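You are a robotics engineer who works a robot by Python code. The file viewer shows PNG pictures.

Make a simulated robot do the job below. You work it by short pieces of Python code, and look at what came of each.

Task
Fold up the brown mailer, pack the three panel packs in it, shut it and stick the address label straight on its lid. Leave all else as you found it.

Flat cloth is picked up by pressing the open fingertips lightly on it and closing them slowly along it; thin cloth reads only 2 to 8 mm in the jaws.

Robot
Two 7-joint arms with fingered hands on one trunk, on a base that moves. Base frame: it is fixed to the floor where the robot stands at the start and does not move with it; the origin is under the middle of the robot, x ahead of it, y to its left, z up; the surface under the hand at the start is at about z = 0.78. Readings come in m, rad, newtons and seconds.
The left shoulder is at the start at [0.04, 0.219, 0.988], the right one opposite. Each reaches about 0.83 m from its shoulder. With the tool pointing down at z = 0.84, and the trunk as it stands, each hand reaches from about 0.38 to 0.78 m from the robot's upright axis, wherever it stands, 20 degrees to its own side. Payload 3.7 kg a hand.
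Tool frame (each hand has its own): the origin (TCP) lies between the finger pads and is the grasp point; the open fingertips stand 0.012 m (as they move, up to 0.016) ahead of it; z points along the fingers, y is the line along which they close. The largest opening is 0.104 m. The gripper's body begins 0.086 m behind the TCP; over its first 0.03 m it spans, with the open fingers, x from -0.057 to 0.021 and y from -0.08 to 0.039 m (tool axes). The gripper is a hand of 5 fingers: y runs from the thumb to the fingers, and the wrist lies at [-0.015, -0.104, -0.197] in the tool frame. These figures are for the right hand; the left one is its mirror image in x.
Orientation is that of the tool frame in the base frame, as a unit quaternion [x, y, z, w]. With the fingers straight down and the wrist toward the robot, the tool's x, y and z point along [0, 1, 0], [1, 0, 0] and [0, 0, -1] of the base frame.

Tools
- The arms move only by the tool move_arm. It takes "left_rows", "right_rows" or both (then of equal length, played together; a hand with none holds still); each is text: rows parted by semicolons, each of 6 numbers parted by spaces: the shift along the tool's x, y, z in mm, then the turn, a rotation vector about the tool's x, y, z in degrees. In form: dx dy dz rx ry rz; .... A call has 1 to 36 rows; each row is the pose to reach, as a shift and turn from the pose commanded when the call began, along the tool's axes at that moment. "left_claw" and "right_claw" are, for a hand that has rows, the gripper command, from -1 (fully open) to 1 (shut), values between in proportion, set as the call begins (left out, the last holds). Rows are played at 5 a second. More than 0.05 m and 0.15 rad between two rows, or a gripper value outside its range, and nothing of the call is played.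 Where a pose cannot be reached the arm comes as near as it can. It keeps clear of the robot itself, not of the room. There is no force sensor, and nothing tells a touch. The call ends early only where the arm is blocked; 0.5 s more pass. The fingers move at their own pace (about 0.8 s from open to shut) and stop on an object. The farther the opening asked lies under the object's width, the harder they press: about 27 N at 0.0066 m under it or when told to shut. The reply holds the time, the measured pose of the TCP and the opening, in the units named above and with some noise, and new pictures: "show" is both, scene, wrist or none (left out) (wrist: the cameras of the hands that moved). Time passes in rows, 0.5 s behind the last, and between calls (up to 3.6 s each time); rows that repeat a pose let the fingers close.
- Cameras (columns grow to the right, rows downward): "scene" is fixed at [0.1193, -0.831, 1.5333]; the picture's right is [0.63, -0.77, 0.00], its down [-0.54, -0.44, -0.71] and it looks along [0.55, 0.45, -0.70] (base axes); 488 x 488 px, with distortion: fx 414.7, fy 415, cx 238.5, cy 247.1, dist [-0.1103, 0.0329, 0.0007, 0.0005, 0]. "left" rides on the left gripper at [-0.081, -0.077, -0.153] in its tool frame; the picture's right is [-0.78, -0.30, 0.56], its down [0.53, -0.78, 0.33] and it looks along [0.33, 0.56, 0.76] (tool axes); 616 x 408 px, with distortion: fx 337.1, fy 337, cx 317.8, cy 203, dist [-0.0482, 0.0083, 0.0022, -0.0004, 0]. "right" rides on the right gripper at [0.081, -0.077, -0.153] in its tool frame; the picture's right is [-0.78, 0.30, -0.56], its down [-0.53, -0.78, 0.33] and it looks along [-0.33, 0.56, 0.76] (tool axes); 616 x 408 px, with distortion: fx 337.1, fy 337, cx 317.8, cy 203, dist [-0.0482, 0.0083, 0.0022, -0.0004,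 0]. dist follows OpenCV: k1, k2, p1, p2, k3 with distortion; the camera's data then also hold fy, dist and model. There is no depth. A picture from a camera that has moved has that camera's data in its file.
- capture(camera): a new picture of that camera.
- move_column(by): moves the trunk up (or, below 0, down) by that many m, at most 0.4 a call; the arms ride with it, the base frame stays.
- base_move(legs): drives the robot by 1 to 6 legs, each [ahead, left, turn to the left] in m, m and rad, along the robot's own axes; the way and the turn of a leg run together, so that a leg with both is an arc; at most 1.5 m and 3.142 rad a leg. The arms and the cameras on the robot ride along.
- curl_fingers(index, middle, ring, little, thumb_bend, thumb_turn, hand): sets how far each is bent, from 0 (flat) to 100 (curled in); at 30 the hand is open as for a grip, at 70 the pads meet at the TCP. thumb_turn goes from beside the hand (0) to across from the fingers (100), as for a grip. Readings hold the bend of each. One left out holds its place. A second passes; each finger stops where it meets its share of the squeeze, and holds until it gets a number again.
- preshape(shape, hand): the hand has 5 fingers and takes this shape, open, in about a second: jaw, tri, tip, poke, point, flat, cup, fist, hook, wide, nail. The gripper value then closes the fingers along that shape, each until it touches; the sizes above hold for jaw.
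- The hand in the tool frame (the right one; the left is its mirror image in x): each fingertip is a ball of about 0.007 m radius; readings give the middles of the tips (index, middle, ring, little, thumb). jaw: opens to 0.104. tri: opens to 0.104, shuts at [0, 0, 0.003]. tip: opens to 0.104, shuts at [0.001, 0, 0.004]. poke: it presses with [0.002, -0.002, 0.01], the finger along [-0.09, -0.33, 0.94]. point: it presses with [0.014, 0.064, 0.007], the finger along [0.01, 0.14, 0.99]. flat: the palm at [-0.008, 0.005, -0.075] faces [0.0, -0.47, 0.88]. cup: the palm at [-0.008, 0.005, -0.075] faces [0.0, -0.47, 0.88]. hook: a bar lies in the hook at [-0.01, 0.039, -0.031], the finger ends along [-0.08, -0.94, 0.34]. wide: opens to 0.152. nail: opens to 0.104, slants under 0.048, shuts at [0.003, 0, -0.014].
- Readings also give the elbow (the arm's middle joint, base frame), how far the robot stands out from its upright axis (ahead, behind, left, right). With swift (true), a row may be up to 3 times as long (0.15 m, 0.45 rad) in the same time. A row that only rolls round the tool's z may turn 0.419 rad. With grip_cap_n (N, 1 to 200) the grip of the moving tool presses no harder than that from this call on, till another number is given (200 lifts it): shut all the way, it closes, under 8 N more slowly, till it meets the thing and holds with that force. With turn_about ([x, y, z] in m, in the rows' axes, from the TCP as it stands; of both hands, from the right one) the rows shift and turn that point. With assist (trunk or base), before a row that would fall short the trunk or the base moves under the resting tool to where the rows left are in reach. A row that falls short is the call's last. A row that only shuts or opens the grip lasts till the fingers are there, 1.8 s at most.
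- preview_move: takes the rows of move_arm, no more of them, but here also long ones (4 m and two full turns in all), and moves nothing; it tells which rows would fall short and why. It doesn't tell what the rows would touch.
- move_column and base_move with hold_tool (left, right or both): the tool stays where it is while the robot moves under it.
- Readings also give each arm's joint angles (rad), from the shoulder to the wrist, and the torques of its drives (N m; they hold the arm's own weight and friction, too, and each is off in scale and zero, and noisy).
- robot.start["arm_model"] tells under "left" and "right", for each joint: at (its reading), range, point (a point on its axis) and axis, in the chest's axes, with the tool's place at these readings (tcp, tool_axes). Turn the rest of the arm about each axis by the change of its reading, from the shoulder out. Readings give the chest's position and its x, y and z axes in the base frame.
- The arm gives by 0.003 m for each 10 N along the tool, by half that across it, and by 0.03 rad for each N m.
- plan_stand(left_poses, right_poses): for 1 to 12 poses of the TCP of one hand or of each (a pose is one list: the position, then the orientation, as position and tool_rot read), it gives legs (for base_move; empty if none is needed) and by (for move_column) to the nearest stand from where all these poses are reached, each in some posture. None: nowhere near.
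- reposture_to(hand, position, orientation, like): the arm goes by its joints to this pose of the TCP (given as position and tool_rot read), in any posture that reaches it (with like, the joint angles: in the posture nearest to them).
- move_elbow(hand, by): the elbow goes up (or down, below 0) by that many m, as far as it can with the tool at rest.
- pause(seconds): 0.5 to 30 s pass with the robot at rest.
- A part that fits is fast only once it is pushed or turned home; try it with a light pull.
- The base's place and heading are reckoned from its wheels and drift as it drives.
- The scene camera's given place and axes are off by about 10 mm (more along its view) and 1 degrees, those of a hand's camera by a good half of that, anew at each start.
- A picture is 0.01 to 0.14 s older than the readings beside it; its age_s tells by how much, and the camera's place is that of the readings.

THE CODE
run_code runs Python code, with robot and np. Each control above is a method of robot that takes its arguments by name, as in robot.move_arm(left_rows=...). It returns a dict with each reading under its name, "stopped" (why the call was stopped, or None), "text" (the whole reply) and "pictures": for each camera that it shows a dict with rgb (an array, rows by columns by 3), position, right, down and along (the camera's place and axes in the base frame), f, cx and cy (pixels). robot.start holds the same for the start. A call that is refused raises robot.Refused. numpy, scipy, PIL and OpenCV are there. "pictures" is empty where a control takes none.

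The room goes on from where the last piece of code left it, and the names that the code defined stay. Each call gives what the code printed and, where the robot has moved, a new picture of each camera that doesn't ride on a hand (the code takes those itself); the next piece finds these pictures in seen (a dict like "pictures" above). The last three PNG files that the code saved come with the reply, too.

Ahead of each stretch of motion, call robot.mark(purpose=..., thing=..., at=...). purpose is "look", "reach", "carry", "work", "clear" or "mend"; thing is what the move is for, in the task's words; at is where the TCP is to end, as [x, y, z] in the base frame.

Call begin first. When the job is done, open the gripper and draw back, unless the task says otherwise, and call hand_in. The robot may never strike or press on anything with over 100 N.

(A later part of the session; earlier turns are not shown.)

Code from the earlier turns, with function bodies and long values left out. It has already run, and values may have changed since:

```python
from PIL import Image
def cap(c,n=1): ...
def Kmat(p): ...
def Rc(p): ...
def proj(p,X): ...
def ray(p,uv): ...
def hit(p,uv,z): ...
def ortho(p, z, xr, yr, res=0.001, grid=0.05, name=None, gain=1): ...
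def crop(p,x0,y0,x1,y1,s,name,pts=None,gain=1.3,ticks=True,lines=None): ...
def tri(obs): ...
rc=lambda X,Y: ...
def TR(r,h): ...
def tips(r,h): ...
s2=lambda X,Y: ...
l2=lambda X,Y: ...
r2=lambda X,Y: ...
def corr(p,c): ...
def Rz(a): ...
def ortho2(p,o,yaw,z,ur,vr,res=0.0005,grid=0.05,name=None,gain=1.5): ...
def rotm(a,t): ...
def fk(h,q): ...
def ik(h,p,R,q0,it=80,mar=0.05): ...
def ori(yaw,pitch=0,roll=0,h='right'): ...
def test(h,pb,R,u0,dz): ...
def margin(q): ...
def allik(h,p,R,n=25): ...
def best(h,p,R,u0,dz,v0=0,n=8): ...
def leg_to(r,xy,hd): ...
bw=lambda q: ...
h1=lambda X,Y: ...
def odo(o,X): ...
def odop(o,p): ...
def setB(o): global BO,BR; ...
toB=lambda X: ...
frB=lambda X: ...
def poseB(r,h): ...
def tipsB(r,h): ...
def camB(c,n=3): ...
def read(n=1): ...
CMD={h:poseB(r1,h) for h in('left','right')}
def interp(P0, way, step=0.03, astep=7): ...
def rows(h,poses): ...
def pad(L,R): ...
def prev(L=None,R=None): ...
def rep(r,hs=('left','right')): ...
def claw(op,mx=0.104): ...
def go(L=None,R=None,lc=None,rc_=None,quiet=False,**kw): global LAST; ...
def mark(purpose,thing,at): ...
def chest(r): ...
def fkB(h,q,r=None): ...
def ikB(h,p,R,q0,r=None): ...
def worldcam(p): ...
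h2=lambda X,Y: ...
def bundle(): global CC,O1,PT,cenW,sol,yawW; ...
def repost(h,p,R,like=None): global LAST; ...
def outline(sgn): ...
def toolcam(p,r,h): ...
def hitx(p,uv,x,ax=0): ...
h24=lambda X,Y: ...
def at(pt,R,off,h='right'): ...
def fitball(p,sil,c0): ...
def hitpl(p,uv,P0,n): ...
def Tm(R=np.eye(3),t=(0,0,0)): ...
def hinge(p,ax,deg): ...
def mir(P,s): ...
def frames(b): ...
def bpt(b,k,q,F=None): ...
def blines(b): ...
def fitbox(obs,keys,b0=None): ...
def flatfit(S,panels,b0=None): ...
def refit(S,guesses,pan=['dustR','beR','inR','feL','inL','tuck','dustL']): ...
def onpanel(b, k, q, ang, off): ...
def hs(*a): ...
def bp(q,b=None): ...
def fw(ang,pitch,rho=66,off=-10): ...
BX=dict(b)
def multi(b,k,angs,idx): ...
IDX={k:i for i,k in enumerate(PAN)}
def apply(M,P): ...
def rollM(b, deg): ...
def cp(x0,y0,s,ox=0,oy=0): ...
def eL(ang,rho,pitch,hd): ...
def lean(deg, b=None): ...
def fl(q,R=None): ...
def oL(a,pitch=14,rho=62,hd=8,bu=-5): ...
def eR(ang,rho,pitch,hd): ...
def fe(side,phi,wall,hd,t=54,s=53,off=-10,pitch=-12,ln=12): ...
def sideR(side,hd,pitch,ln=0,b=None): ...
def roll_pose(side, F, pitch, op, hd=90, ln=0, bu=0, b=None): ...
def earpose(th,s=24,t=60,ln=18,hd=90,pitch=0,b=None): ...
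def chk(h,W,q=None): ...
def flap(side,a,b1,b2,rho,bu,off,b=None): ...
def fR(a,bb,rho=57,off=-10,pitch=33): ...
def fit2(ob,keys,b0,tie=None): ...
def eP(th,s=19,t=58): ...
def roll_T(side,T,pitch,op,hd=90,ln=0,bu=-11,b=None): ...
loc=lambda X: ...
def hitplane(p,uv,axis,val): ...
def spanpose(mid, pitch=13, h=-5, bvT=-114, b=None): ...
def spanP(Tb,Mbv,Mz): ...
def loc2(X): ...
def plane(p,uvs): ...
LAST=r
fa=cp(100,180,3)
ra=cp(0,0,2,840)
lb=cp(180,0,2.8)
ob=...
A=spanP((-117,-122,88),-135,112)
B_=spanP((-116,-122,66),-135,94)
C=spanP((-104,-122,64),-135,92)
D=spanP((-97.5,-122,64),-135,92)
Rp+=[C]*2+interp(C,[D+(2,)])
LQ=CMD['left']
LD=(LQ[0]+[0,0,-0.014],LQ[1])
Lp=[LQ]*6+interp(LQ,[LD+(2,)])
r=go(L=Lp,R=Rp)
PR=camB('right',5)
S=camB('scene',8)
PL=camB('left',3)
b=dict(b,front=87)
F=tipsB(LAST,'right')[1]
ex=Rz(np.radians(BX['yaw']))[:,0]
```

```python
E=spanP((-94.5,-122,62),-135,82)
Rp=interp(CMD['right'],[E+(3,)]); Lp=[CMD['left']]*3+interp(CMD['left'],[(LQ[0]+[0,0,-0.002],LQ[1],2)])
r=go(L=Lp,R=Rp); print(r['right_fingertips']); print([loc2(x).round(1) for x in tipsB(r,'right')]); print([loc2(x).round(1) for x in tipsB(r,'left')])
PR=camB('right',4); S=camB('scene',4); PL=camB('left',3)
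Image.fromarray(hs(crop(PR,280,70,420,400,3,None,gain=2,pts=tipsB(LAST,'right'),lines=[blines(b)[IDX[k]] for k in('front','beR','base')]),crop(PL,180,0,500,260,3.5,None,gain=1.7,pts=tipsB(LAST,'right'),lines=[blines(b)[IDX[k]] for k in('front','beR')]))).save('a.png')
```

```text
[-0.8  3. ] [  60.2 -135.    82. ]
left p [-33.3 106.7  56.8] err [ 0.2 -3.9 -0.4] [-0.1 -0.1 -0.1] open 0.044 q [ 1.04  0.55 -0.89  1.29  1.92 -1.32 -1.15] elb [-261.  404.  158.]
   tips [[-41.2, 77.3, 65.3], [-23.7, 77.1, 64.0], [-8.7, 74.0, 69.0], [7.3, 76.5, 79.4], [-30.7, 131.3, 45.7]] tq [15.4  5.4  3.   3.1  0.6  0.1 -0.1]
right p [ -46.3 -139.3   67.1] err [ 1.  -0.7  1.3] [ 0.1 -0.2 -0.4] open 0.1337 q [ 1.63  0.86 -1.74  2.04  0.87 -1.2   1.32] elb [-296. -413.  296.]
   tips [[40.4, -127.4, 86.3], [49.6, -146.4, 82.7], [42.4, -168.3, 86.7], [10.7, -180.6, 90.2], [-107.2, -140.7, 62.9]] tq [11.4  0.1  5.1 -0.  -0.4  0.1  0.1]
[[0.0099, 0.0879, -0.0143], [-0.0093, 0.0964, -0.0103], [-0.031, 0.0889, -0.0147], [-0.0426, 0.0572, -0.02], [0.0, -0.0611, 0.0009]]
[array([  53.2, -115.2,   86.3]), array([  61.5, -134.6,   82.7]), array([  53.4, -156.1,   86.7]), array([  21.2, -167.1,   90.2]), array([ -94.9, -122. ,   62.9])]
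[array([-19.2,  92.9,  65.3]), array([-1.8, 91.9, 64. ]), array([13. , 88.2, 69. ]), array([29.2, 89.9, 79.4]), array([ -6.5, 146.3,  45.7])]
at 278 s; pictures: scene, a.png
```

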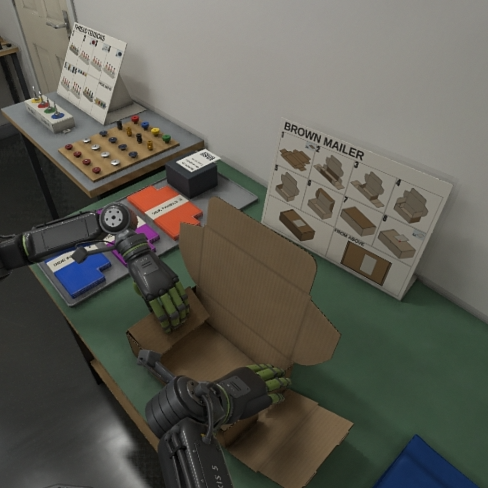

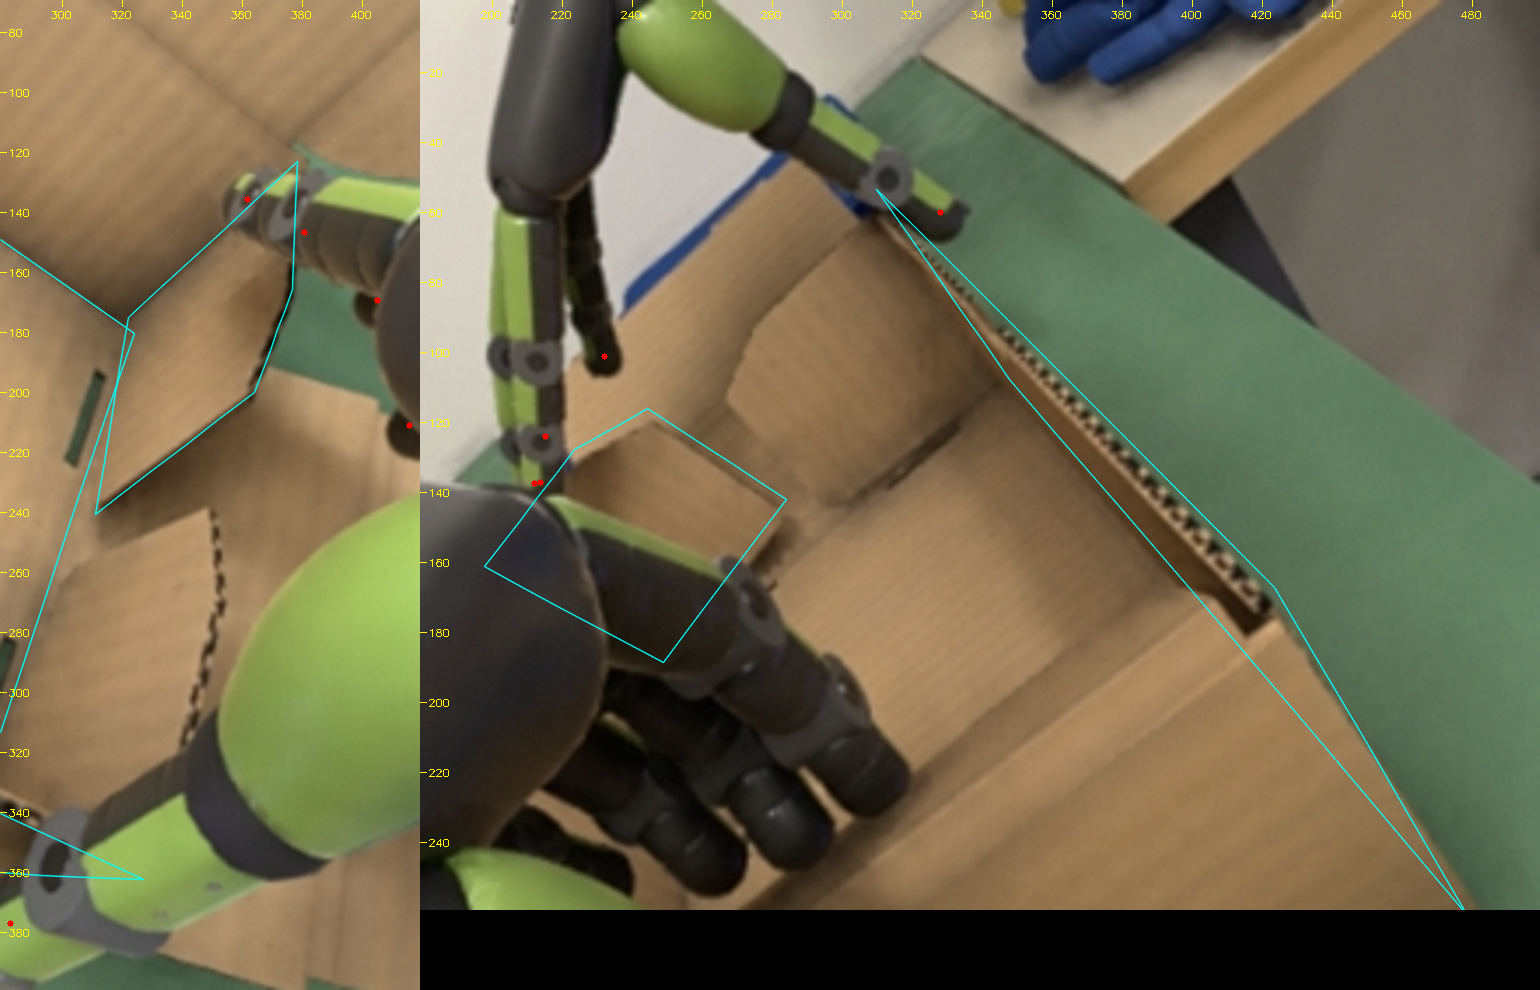

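```python
r=robot.curl_fingers(middle=15,hand='right'); LAST=r; print(r['right_fingertips'],r['right_bend']); rep(r); print([loc2(x).round(1) for x in tipsB(r,'right')])
PR=camB('right',4); S=camB('scene',4); PL=camB('left',3)
b=dict(b,back=87,front=88)
Image.fromarray(hs(crop(S,150,180,370,440,3.5,None,gain=1.8,lines=[blines(b)[IDX[k]] for k in('back','lid','dustR')]),crop(PR,280,70,420,400,3,None,gain=2,pts=tipsB(LAST,'right'),lines=[blines(b)[IDX[k]] for k in('front','beR','base')]),crop(PL,180,0,460,260,3,None,gain=1.7,lines=[blines(b)[IDX[k]] for k in('front','beR')]))).save('a.png')
```

```text
[[0.0099, 0.0879, -0.0143], [-0.0124, 0.0942, -0.0077], [-0.031, 0.0889, -0.0147], [-0.0426, 0.0572, -0.02], [-0.0013, -0.0602, 0.0007]] [8.0, 9.0, 7.0, 31.0, 27.0, 99.0]
left p [-31.5 109.   55.7] err [ 2.  -1.6 -1.5] [ 0.2 -0.1 -0. ] open 0.0447 q [ 1.04  0.55 -0.89  1.29  1.92 -1.32 -1.15] elb [-262.  404.  157.]
   tips [[-40.5, 78.0, 62.8], [-23.5, 77.5, 63.8], [-6.9, 76.3, 67.8], [9.2, 78.7, 78.2], [-29.7, 132.2, 46.1]] tq [14.8  3.6  3.2  3.7  1.1  0.1 -0.2]
right p [ -44.7 -138.8   68. ] err [ 2.7 -0.2  2.2] [ 0.1 -0.6 -0.3] open 0.1331 q [ 1.63  0.87 -1.74  2.04  0.86 -1.2   1.32] elb [-296. -413.  296.]
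   tips [[41.9, -126.6, 87.8], [49.2, -148.7, 81.6], [43.9, -167.5, 88.2], [12.3, -179.9, 91.5], [-104.6, -141.6, 63.6]] tq [10.9 -0.5  4.4 -0.   0.2  0.   0.1]
[array([  54.7, -114.5,   87.8]), array([  61. , -136.9,   81.6]), array([  55. , -155.4,   88.2]), array([  22.8, -166.4,   91.5]), array([ -92.3, -123. ,   63.6])]
at 279 s; pictures: scene
```

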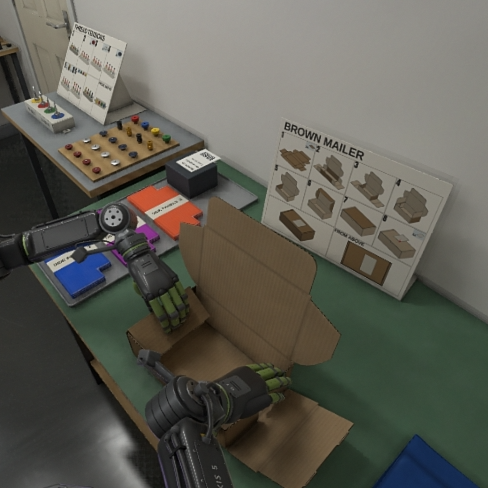

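```python
LU=roll_T('L',(150,48),27,0.05,90)
print((LU[0]-CMD['left'][0])*1000)
r=go(L=interp(CMD['left'],[LU+(2,)])+[LU]*2); rep(r,['right']); print(r['right_fingertips'],r['right_bend']); print([loc2(x).round(1) for x in tipsB(r,'right')]); print([loc2(x).round(1) for x in tipsB(r,'left')])
PR=camB('right',4); S=camB('scene',4); PL=camB('left',3)
im=hs(crop(S,150,180,370,440,3.5,None,gain=1.8,lines=[blines(b)[IDX[k]] for k in('back','lid','dustR')]),crop(PR,280,70,420,400,3,None,gain=2,pts=tipsB(LAST,'right'),lines=[blines(b)[IDX[k]] for k in('front','beR','base')]),crop(PL,180,0,460,260,3,None,gain=1.7,lines=[blines(b)[IDX[k]] for k in('front','beR')]))
Image.fromarray(im).save('b.png')
```

```text
[-0.714 -2.767  8.413]
left p [-35.1 106.2  63.5] err [-0.8 -1.6 -2.1] [-0.2 -0.1 -0. ] open 0.0465 q [ 0.96  0.63 -0.85  1.4   1.98 -1.16 -1.09] elb [-282.  425.  143.]
   tips [[-39.8, 76.4, 75.2], [-21.6, 77.0, 75.5], [-6.4, 78.9, 79.4], [9.2, 84.7, 89.3], [-35.2, 127.3, 48.9]] tq [15.3  2.5  3.7  3.8  1.5  0.4 -0.1]
right p [ -44.9 -138.9   68. ] err [ 2.4 -0.3  2.2] [-0.1 -0.6 -0.3] open 0.133 q [ 1.63  0.87 -1.73  2.04  0.86 -1.2   1.32] elb [-296. -413.  296.]
   tips [[41.6, -126.7, 87.8], [48.9, -148.8, 81.6], [43.6, -167.6, 88.3], [12.0, -180.0, 91.7], [-105.4, -143.1, 63.0]] tq [11.  -0.6  4.4  0.2  0.1  0.1  0.1]
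[[0.0099, 0.0879, -0.0143], [-0.0124, 0.0942, -0.0077], [-0.031, 0.0889, -0.0147], [-0.0426, 0.0572, -0.02], [-0.0026, -0.0607, 0.0013]] [8.0, 9.0, 7.0, 31.0, 31.0, 100.0]
[array([  54.4, -114.6,   87.8]), array([  60.7, -137. ,   81.6]), array([  54.7, -155.5,   88.3]), array([  22.5, -166.5,   91.7]), array([ -93.1, -124.5,   63. ])]
[array([-17.9,  91.9,  75.2]), array([ 0.3, 91.7, 75.5]), array([15.6, 92.9, 79.4]), array([31.4, 98.1, 89.3]), array([-11. , 142.6,  48.9])]
at 280 s; pictures: scene
```

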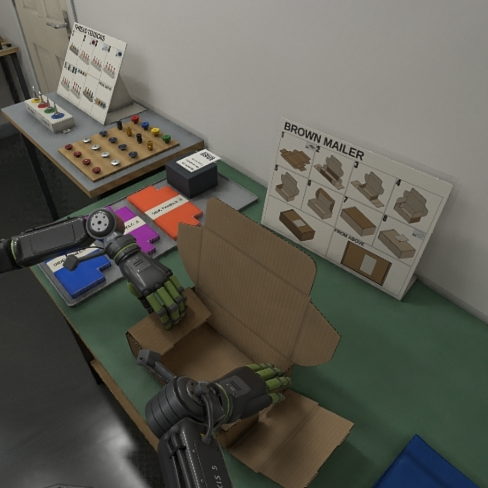

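```python
Image.fromarray(hs(crop(S,100,180,370,440,3.5,None,gain=1.8,lines=[blines(dict(b,back=78.2))[IDX[k]] for k in('back','lid','dustR','base')]),crop(PR,280,70,420,400,3,None,gain=2,pts=tipsB(LAST,'right'),lines=[blines(dict(b,back=78.2))[IDX[k]] for k in('front','beR','base')]))).save('a.png')
crop(PL,180,0,540,400,2.6,'b.png',gain=1.7,lines=[blines(dict(b,outL=90))[IDX[k]] for k in('front','outL')],pts=tipsB(LAST,'left'))
```

```text
at 280 s; pictures: a.png, b.png
```

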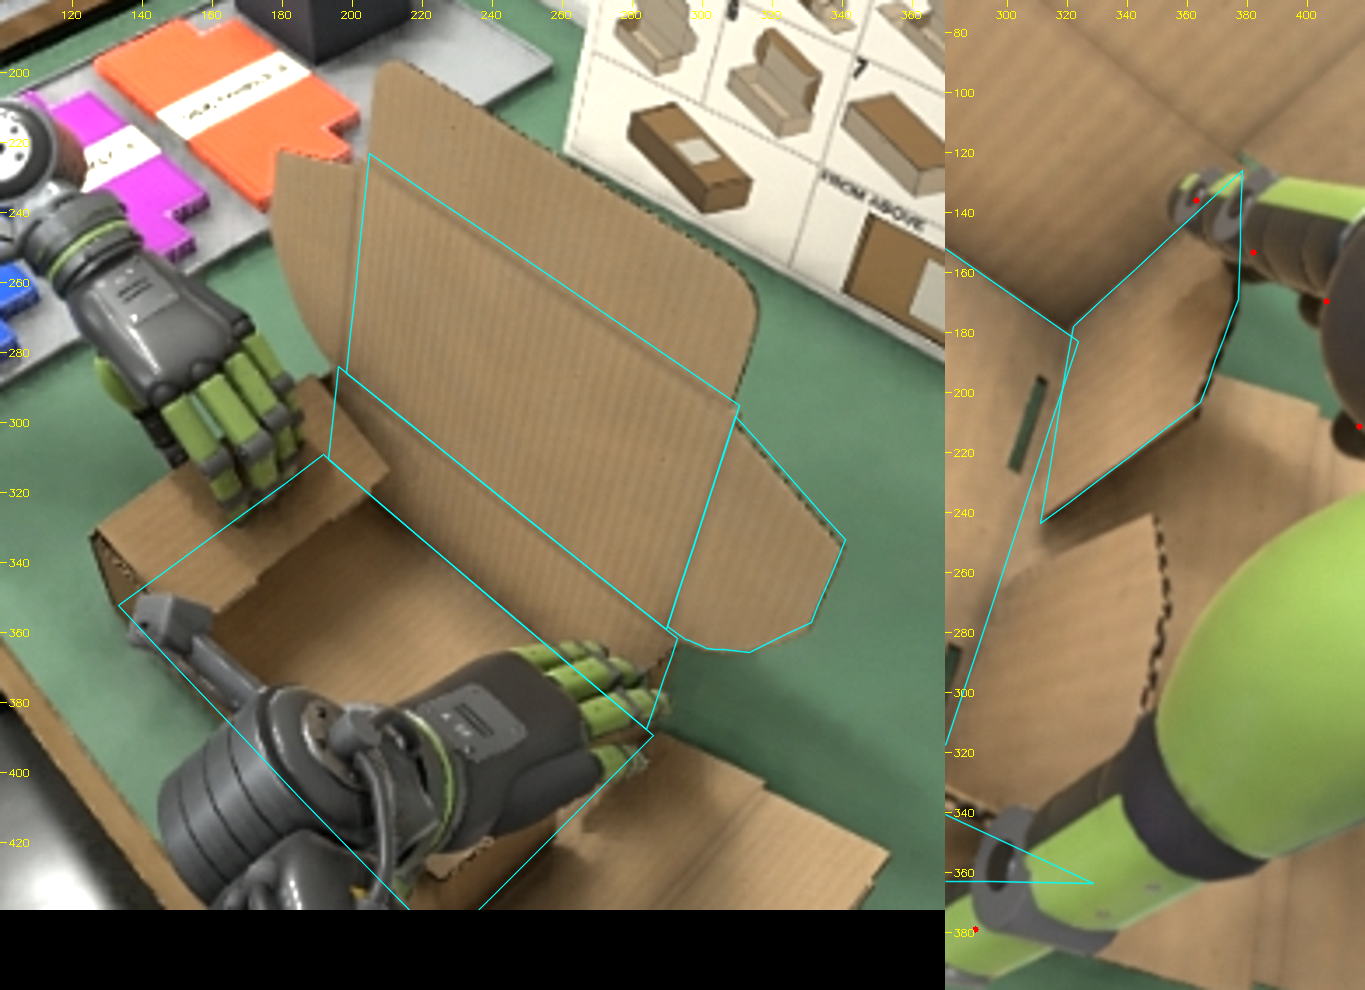

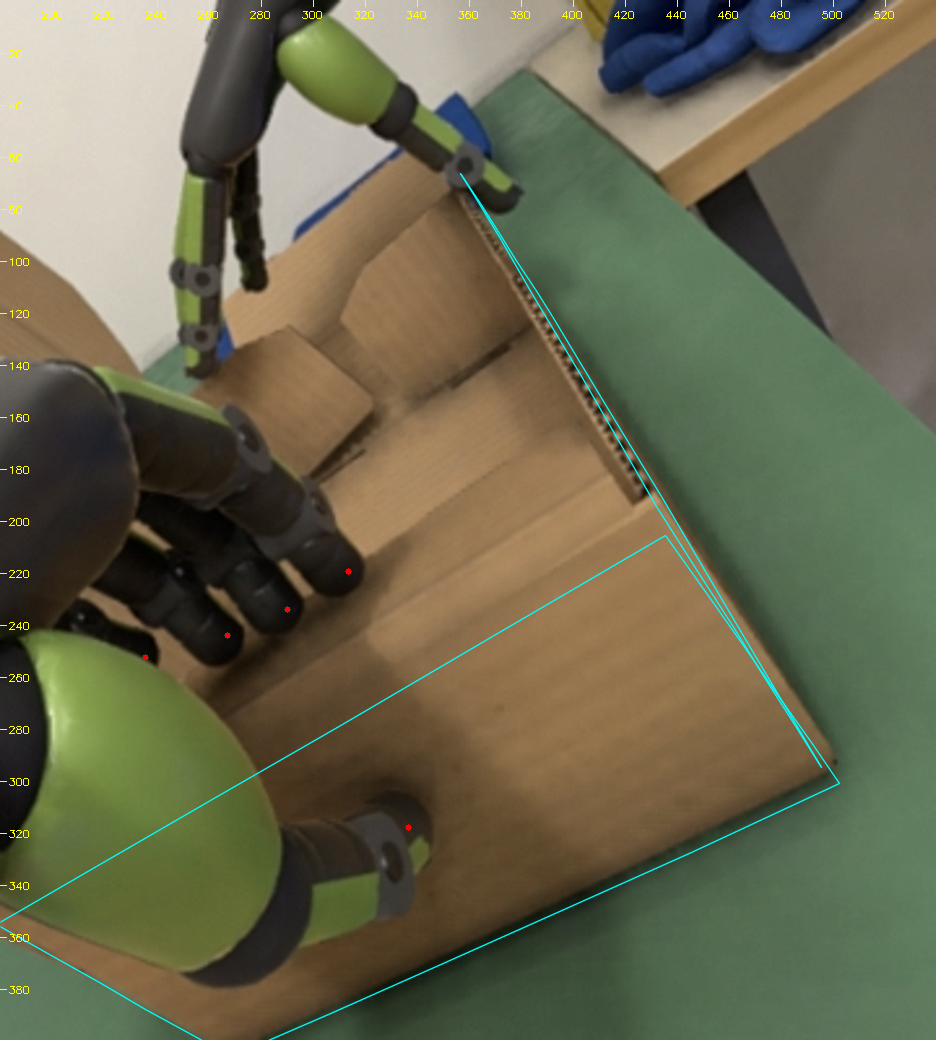

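```python
import linecache
ks=sorted([k for k in linecache.cache if k.startswith('code')], key=lambda s:int(s[4:]) if s[4:].isdigit() else -1)
S=camB('scene',5); PL=camB('left',3); PR=camB('right',3)
rep(LAST)
print([loc2(x).round(1).tolist() for x in tipsB(LAST,'left')]); print([loc2(x).round(1).tolist() for x in tipsB(LAST,'right')])
a=crop(S,120,90,420,340,4,'s.png',gain=1.4)
crop(PL,0,0,616,408,2,'l.png',gain=1.3); crop(PR,0,0,616,408,2,'r.png',gain=1.3)
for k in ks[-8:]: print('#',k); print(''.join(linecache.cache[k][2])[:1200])
```

```text
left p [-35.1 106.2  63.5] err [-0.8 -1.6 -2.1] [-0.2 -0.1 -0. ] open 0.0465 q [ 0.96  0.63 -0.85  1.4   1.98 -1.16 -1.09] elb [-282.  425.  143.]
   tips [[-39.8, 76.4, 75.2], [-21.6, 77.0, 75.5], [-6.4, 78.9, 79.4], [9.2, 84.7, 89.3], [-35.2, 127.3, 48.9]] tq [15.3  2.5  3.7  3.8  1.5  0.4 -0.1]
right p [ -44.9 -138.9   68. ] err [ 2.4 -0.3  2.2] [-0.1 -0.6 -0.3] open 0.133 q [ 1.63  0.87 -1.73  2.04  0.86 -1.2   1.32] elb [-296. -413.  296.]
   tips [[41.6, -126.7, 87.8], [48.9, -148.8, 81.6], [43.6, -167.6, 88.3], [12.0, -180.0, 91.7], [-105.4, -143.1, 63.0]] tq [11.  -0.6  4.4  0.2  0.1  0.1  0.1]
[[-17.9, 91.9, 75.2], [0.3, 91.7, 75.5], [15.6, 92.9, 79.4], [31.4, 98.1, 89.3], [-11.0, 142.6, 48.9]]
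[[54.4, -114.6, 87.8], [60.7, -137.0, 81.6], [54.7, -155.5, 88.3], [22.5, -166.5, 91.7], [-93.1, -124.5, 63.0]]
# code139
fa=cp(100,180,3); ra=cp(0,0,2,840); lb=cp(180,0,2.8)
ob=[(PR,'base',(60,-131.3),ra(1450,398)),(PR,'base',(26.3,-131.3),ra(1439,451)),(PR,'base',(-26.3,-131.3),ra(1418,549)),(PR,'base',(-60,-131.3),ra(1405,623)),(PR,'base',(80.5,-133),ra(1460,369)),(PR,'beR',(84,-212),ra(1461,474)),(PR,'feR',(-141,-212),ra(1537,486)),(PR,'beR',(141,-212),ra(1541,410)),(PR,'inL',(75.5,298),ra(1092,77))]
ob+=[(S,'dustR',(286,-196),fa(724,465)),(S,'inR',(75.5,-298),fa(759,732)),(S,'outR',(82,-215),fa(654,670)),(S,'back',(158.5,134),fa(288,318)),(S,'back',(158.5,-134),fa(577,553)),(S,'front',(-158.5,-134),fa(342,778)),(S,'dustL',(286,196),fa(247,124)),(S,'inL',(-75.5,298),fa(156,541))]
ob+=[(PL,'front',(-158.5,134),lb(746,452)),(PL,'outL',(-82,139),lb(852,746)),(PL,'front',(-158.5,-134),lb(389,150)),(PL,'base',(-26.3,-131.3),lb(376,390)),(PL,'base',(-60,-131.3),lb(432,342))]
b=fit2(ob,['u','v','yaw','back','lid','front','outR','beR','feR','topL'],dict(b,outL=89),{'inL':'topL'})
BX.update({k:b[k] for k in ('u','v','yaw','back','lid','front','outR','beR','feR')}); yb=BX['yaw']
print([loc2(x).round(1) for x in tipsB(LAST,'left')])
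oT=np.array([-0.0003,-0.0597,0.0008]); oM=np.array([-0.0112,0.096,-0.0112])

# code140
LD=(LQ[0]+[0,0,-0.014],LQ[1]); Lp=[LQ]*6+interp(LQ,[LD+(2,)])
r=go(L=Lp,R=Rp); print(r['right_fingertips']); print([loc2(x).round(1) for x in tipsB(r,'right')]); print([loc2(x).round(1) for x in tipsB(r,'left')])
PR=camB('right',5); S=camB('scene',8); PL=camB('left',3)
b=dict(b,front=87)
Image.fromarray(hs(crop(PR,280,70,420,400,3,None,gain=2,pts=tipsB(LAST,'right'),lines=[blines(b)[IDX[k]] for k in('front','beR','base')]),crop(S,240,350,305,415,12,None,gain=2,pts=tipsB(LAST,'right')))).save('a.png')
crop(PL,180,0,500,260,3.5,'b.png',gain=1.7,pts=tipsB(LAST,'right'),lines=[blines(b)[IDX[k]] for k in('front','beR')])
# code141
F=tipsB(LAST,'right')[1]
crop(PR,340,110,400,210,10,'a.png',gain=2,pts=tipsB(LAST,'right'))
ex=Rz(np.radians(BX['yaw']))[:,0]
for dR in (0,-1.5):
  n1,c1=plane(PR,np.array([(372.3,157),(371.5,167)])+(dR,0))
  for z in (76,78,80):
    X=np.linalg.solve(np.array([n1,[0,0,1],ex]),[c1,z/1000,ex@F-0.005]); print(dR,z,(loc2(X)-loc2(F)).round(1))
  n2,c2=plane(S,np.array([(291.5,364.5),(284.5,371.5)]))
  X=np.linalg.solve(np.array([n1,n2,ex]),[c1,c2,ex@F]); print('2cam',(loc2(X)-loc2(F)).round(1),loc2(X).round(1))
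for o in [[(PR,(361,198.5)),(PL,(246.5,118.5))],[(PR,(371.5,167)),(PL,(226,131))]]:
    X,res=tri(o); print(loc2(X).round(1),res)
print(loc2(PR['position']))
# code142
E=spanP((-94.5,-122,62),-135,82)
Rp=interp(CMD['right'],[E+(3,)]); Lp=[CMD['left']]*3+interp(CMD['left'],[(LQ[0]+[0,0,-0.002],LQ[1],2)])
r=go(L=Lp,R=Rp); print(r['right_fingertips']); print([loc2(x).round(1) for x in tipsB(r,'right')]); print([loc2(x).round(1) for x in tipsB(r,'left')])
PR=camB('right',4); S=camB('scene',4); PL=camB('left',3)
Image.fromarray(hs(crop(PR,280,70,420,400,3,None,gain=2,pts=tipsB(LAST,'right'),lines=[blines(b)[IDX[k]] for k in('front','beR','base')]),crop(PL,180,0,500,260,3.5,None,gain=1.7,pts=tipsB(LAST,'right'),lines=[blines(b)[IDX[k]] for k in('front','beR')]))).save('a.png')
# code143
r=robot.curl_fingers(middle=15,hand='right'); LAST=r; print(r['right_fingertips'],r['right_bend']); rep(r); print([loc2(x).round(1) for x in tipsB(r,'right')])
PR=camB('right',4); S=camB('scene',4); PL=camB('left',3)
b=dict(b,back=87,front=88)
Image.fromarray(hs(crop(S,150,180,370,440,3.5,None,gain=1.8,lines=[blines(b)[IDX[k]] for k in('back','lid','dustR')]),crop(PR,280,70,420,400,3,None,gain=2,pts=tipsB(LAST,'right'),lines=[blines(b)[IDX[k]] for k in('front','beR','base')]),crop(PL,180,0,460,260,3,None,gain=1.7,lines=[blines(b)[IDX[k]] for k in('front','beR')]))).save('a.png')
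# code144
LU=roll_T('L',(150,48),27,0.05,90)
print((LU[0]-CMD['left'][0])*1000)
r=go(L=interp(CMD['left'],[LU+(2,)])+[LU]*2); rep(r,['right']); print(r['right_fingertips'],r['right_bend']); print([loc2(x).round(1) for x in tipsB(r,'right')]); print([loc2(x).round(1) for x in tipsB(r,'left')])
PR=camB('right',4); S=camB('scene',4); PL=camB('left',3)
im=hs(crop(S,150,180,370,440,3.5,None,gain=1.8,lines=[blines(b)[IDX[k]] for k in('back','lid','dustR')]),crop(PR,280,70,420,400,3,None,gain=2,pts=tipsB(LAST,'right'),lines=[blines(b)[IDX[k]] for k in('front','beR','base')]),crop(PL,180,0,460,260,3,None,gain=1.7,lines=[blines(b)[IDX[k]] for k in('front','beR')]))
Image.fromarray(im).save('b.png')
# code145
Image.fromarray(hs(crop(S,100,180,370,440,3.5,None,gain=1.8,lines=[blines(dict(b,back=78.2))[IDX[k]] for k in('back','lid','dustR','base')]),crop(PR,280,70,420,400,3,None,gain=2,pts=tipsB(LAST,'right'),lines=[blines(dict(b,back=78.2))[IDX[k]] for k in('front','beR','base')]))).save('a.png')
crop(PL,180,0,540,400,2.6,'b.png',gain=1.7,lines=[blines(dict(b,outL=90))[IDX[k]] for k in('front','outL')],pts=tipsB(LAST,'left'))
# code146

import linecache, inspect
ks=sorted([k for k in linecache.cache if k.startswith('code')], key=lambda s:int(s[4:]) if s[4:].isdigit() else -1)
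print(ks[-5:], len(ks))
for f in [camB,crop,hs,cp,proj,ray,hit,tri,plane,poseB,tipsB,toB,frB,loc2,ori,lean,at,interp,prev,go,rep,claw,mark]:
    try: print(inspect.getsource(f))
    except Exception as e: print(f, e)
at 280 s; pictures: s.png, l.png, r.png
```

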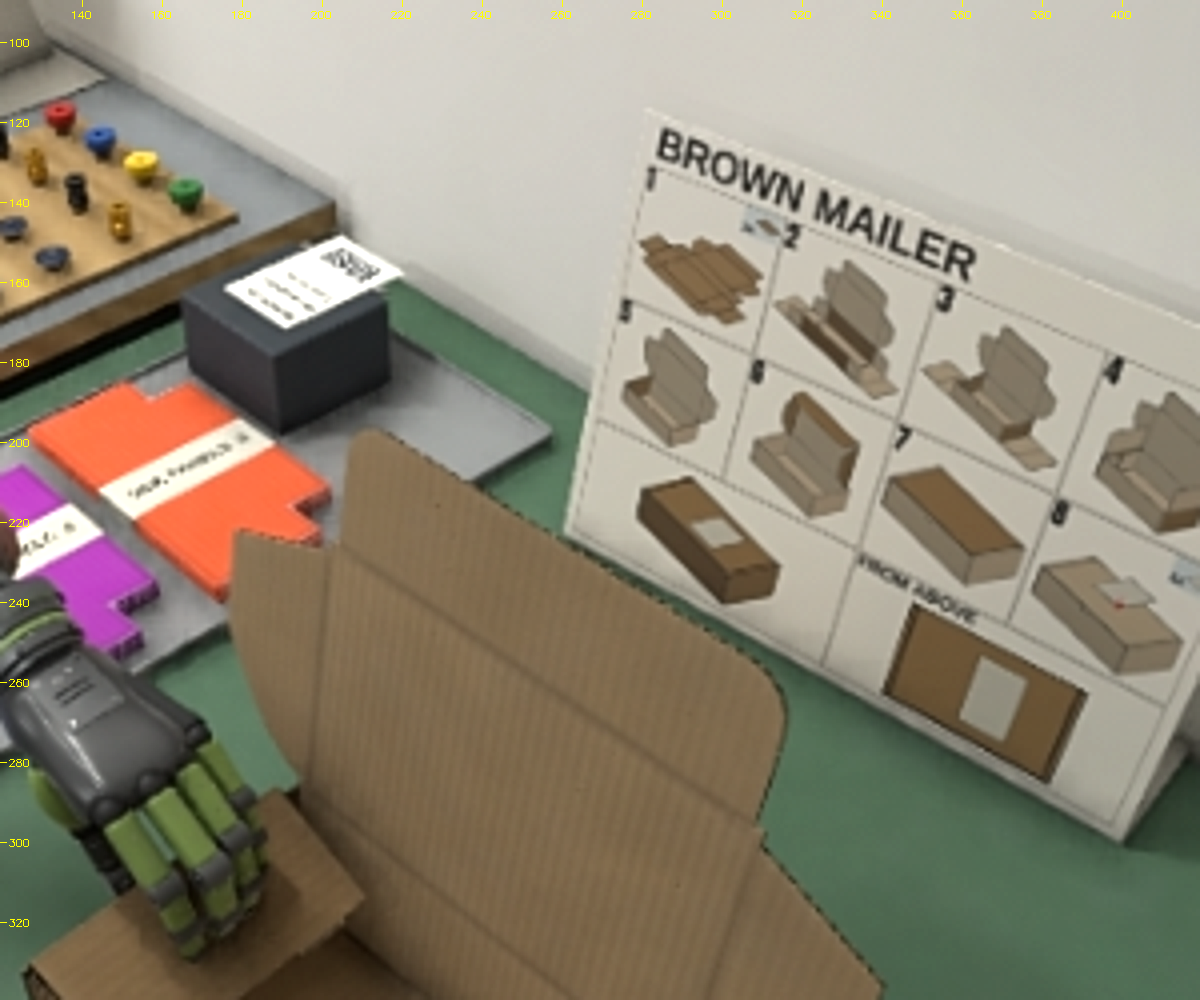

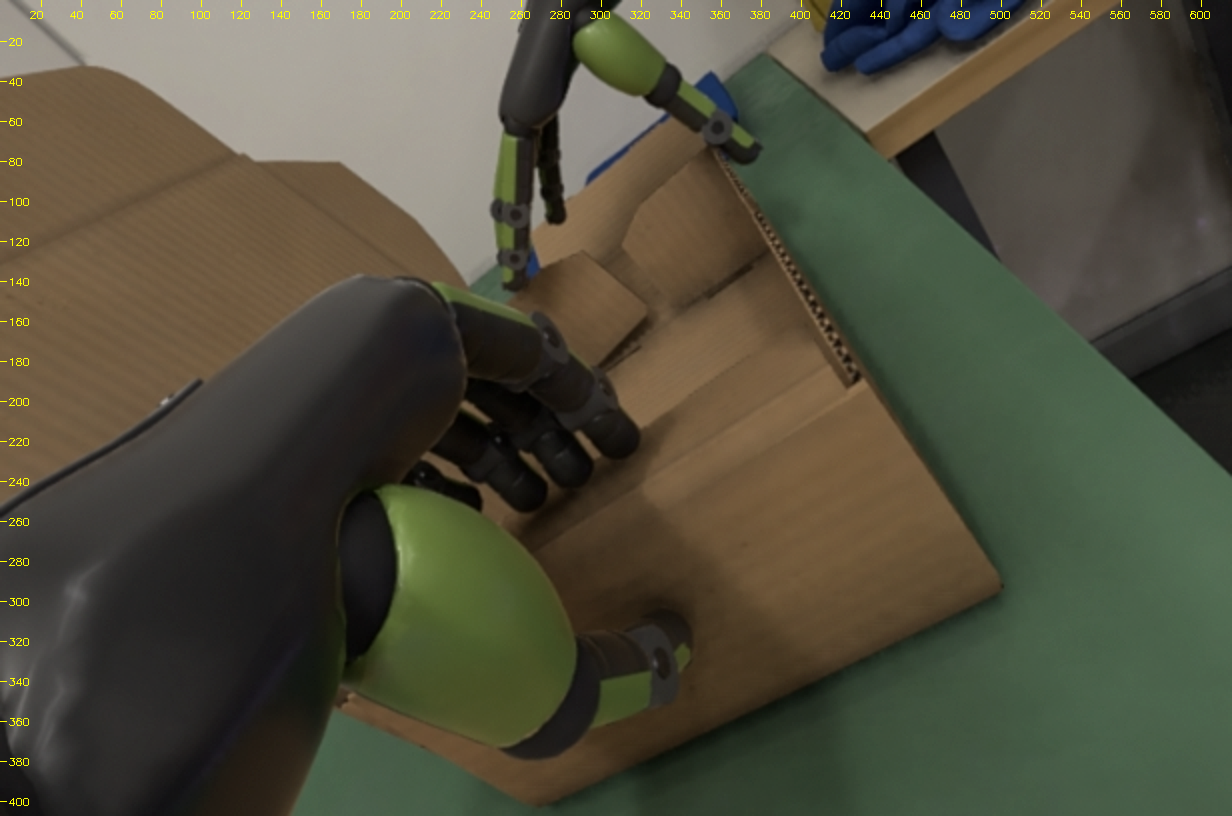

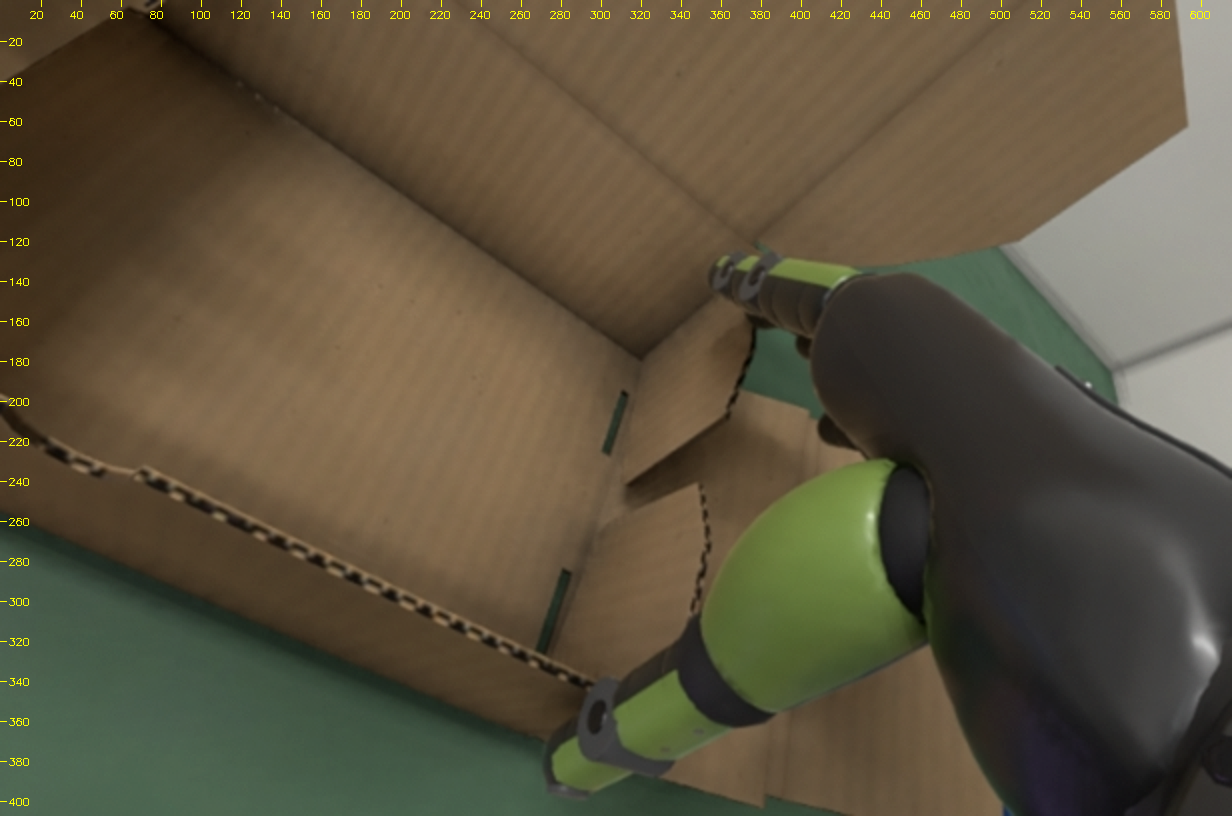

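```python
b=dict(BX,front=89,outL=90,topL=100,inL=100,beL=88)
crop(S,90,180,390,460,4,'s.png',gain=1.6)
crop(S,90,180,390,460,4,'s2.png',gain=1.6,lines=blines(b),pts=np.r_[tipsB(LAST,'left'),tipsB(LAST,'right')])
```

```text
at 280 s; pictures: s.png, s2.png
```

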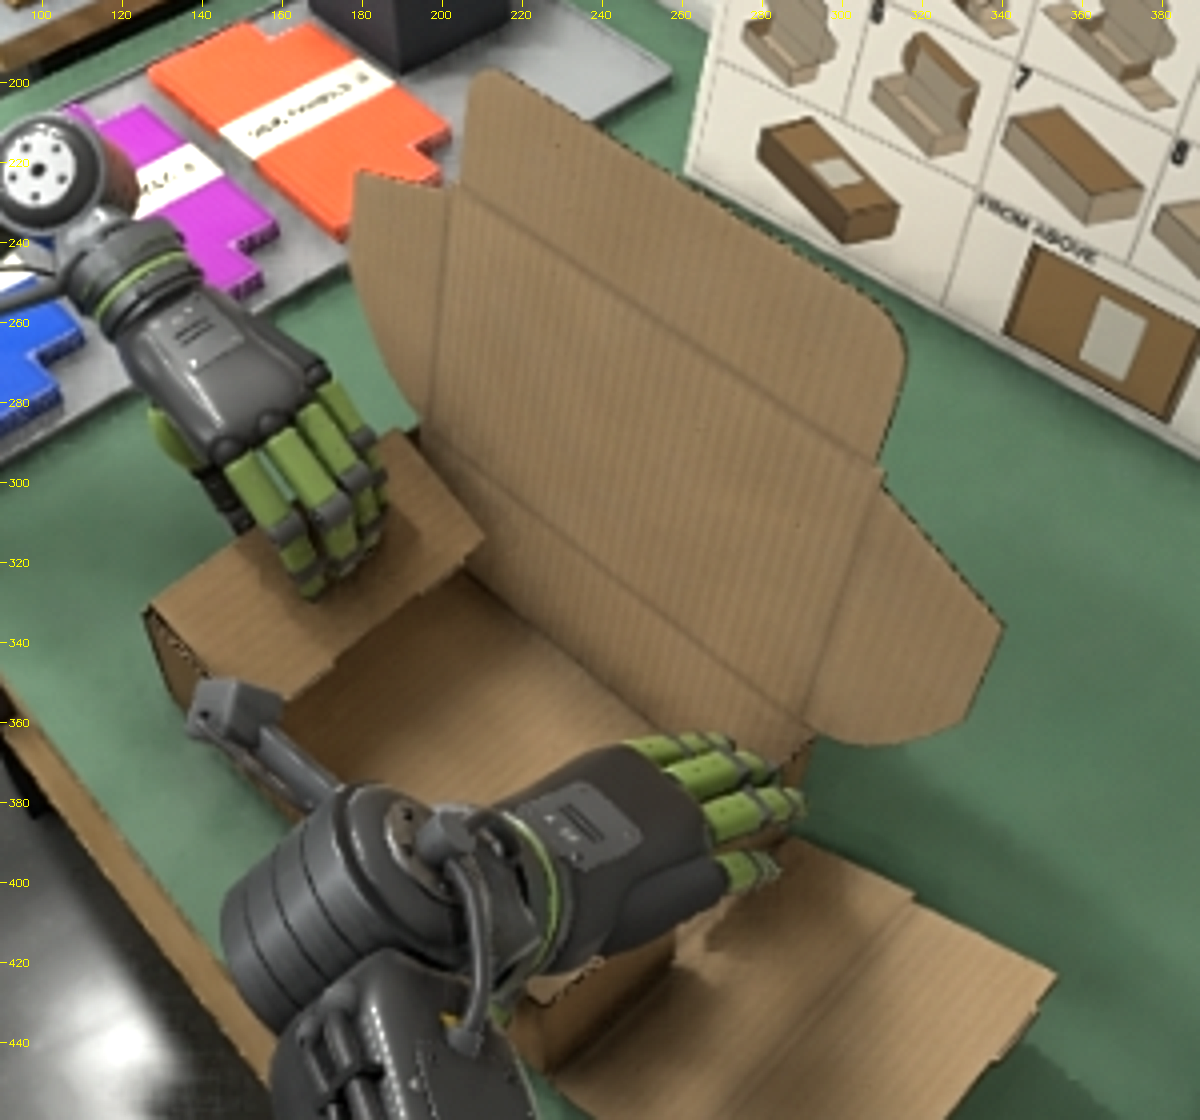

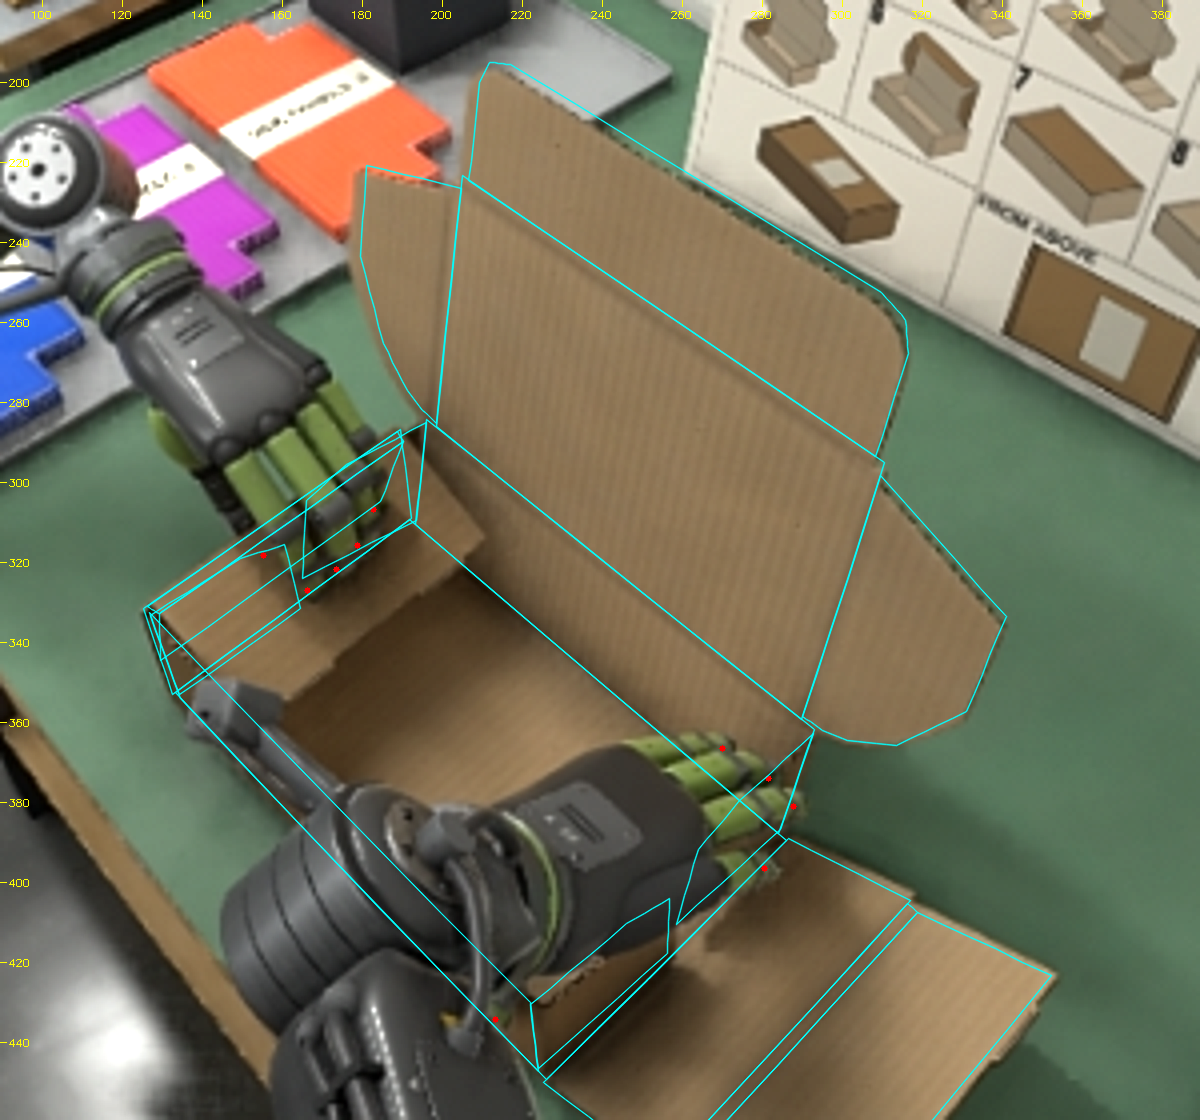

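```python
Rb=Rz(np.radians(BX['yaw']))
def sh(P,d): return (P[0]+Rz(np.radians(BX['yaw']))@np.array(d,float)/1000,P[1])
R0p=CMD['right']
E=sh(R0p,(-9,0,-3))
mark('work','mailer back wall',E[0])
r=go(R=interp(CMD['right'],[E+(3,)])); rep(r,['left']); print(r['right_fingertips'],r['right_bend']); print([loc2(x).round(1) for x in tipsB(r,'right')])
PR=camB('right',4); S=camB('scene',4); PL=camB('left',3)
b=dict(BX,front=84,back=84,outL=90,topL=50,inL=60,beL=88)
Image.fromarray(hs(crop(S,100,180,370,440,3.5,None,gain=1.6,lines=[blines(b)[IDX[k]] for k in('back','lid','dustR','outR','inR','outL')]),crop(PR,260,50,420,400,2.8,None,gain=1.8,pts=tipsB(LAST,'right'),lines=[blines(b)[IDX[k]] for k in('front','beR','base')]))).save('a.png')
crop(PL,180,0,540,400,2.6,'b.png',gain=1.7,lines=[blines(b)[IDX[k]] for k in('front','outL')],pts=tipsB(LAST,'right'))
```

```text
right p [ -54.5 -138.5   65.4] err [1.8 0.5 2.6] [ 0.1 -0.6 -0.3] open 0.1325 q [ 1.62  0.88 -1.74  2.08  0.84 -1.21  1.34] elb [-302. -418.  296.]
   tips [[32.1, -126.4, 85.2], [39.3, -148.5, 79.0], [34.1, -167.2, 85.6], [2.5, -179.7, 88.9], [-112.4, -141.3, 59.7]] tq [10.5 -0.5  4.   0.2  0.3 -0.  -0. ]
left p [-35.1 106.2  63.7] err [-0.8 -1.6 -1.9] [-0.2 -0.2 -0.1] open 0.0447 q [ 0.96  0.63 -0.85  1.4   1.98 -1.16 -1.1 ] elb [-282.  425.  143.]
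   tips [[-39.7, 75.7, 74.5], [-22.1, 78.1, 74.6], [-6.4, 78.8, 79.6], [9.1, 84.6, 89.5], [-35.1, 127.3, 49.1]] tq [14.6  3.6  3.8  4.   1.5  0.4 -0.2]
[[0.0099, 0.0879, -0.0143], [-0.0124, 0.0942, -0.0077], [-0.031, 0.0889, -0.0147], [-0.0426, 0.0572, -0.02], [-0.0013, -0.0582, 0.0021]] [8.0, 9.0, 7.0, 31.0, 33.0, 100.0]
[array([  44.9, -113.8,   85.2]), array([  51.2, -136.2,   79. ]), array([  45.2, -154.7,   85.6]), array([  13. , -165.7,   88.9]), array([-100.1, -122.4,   59.7])]
at 282 s; pictures: scene, a.png, b.png
```

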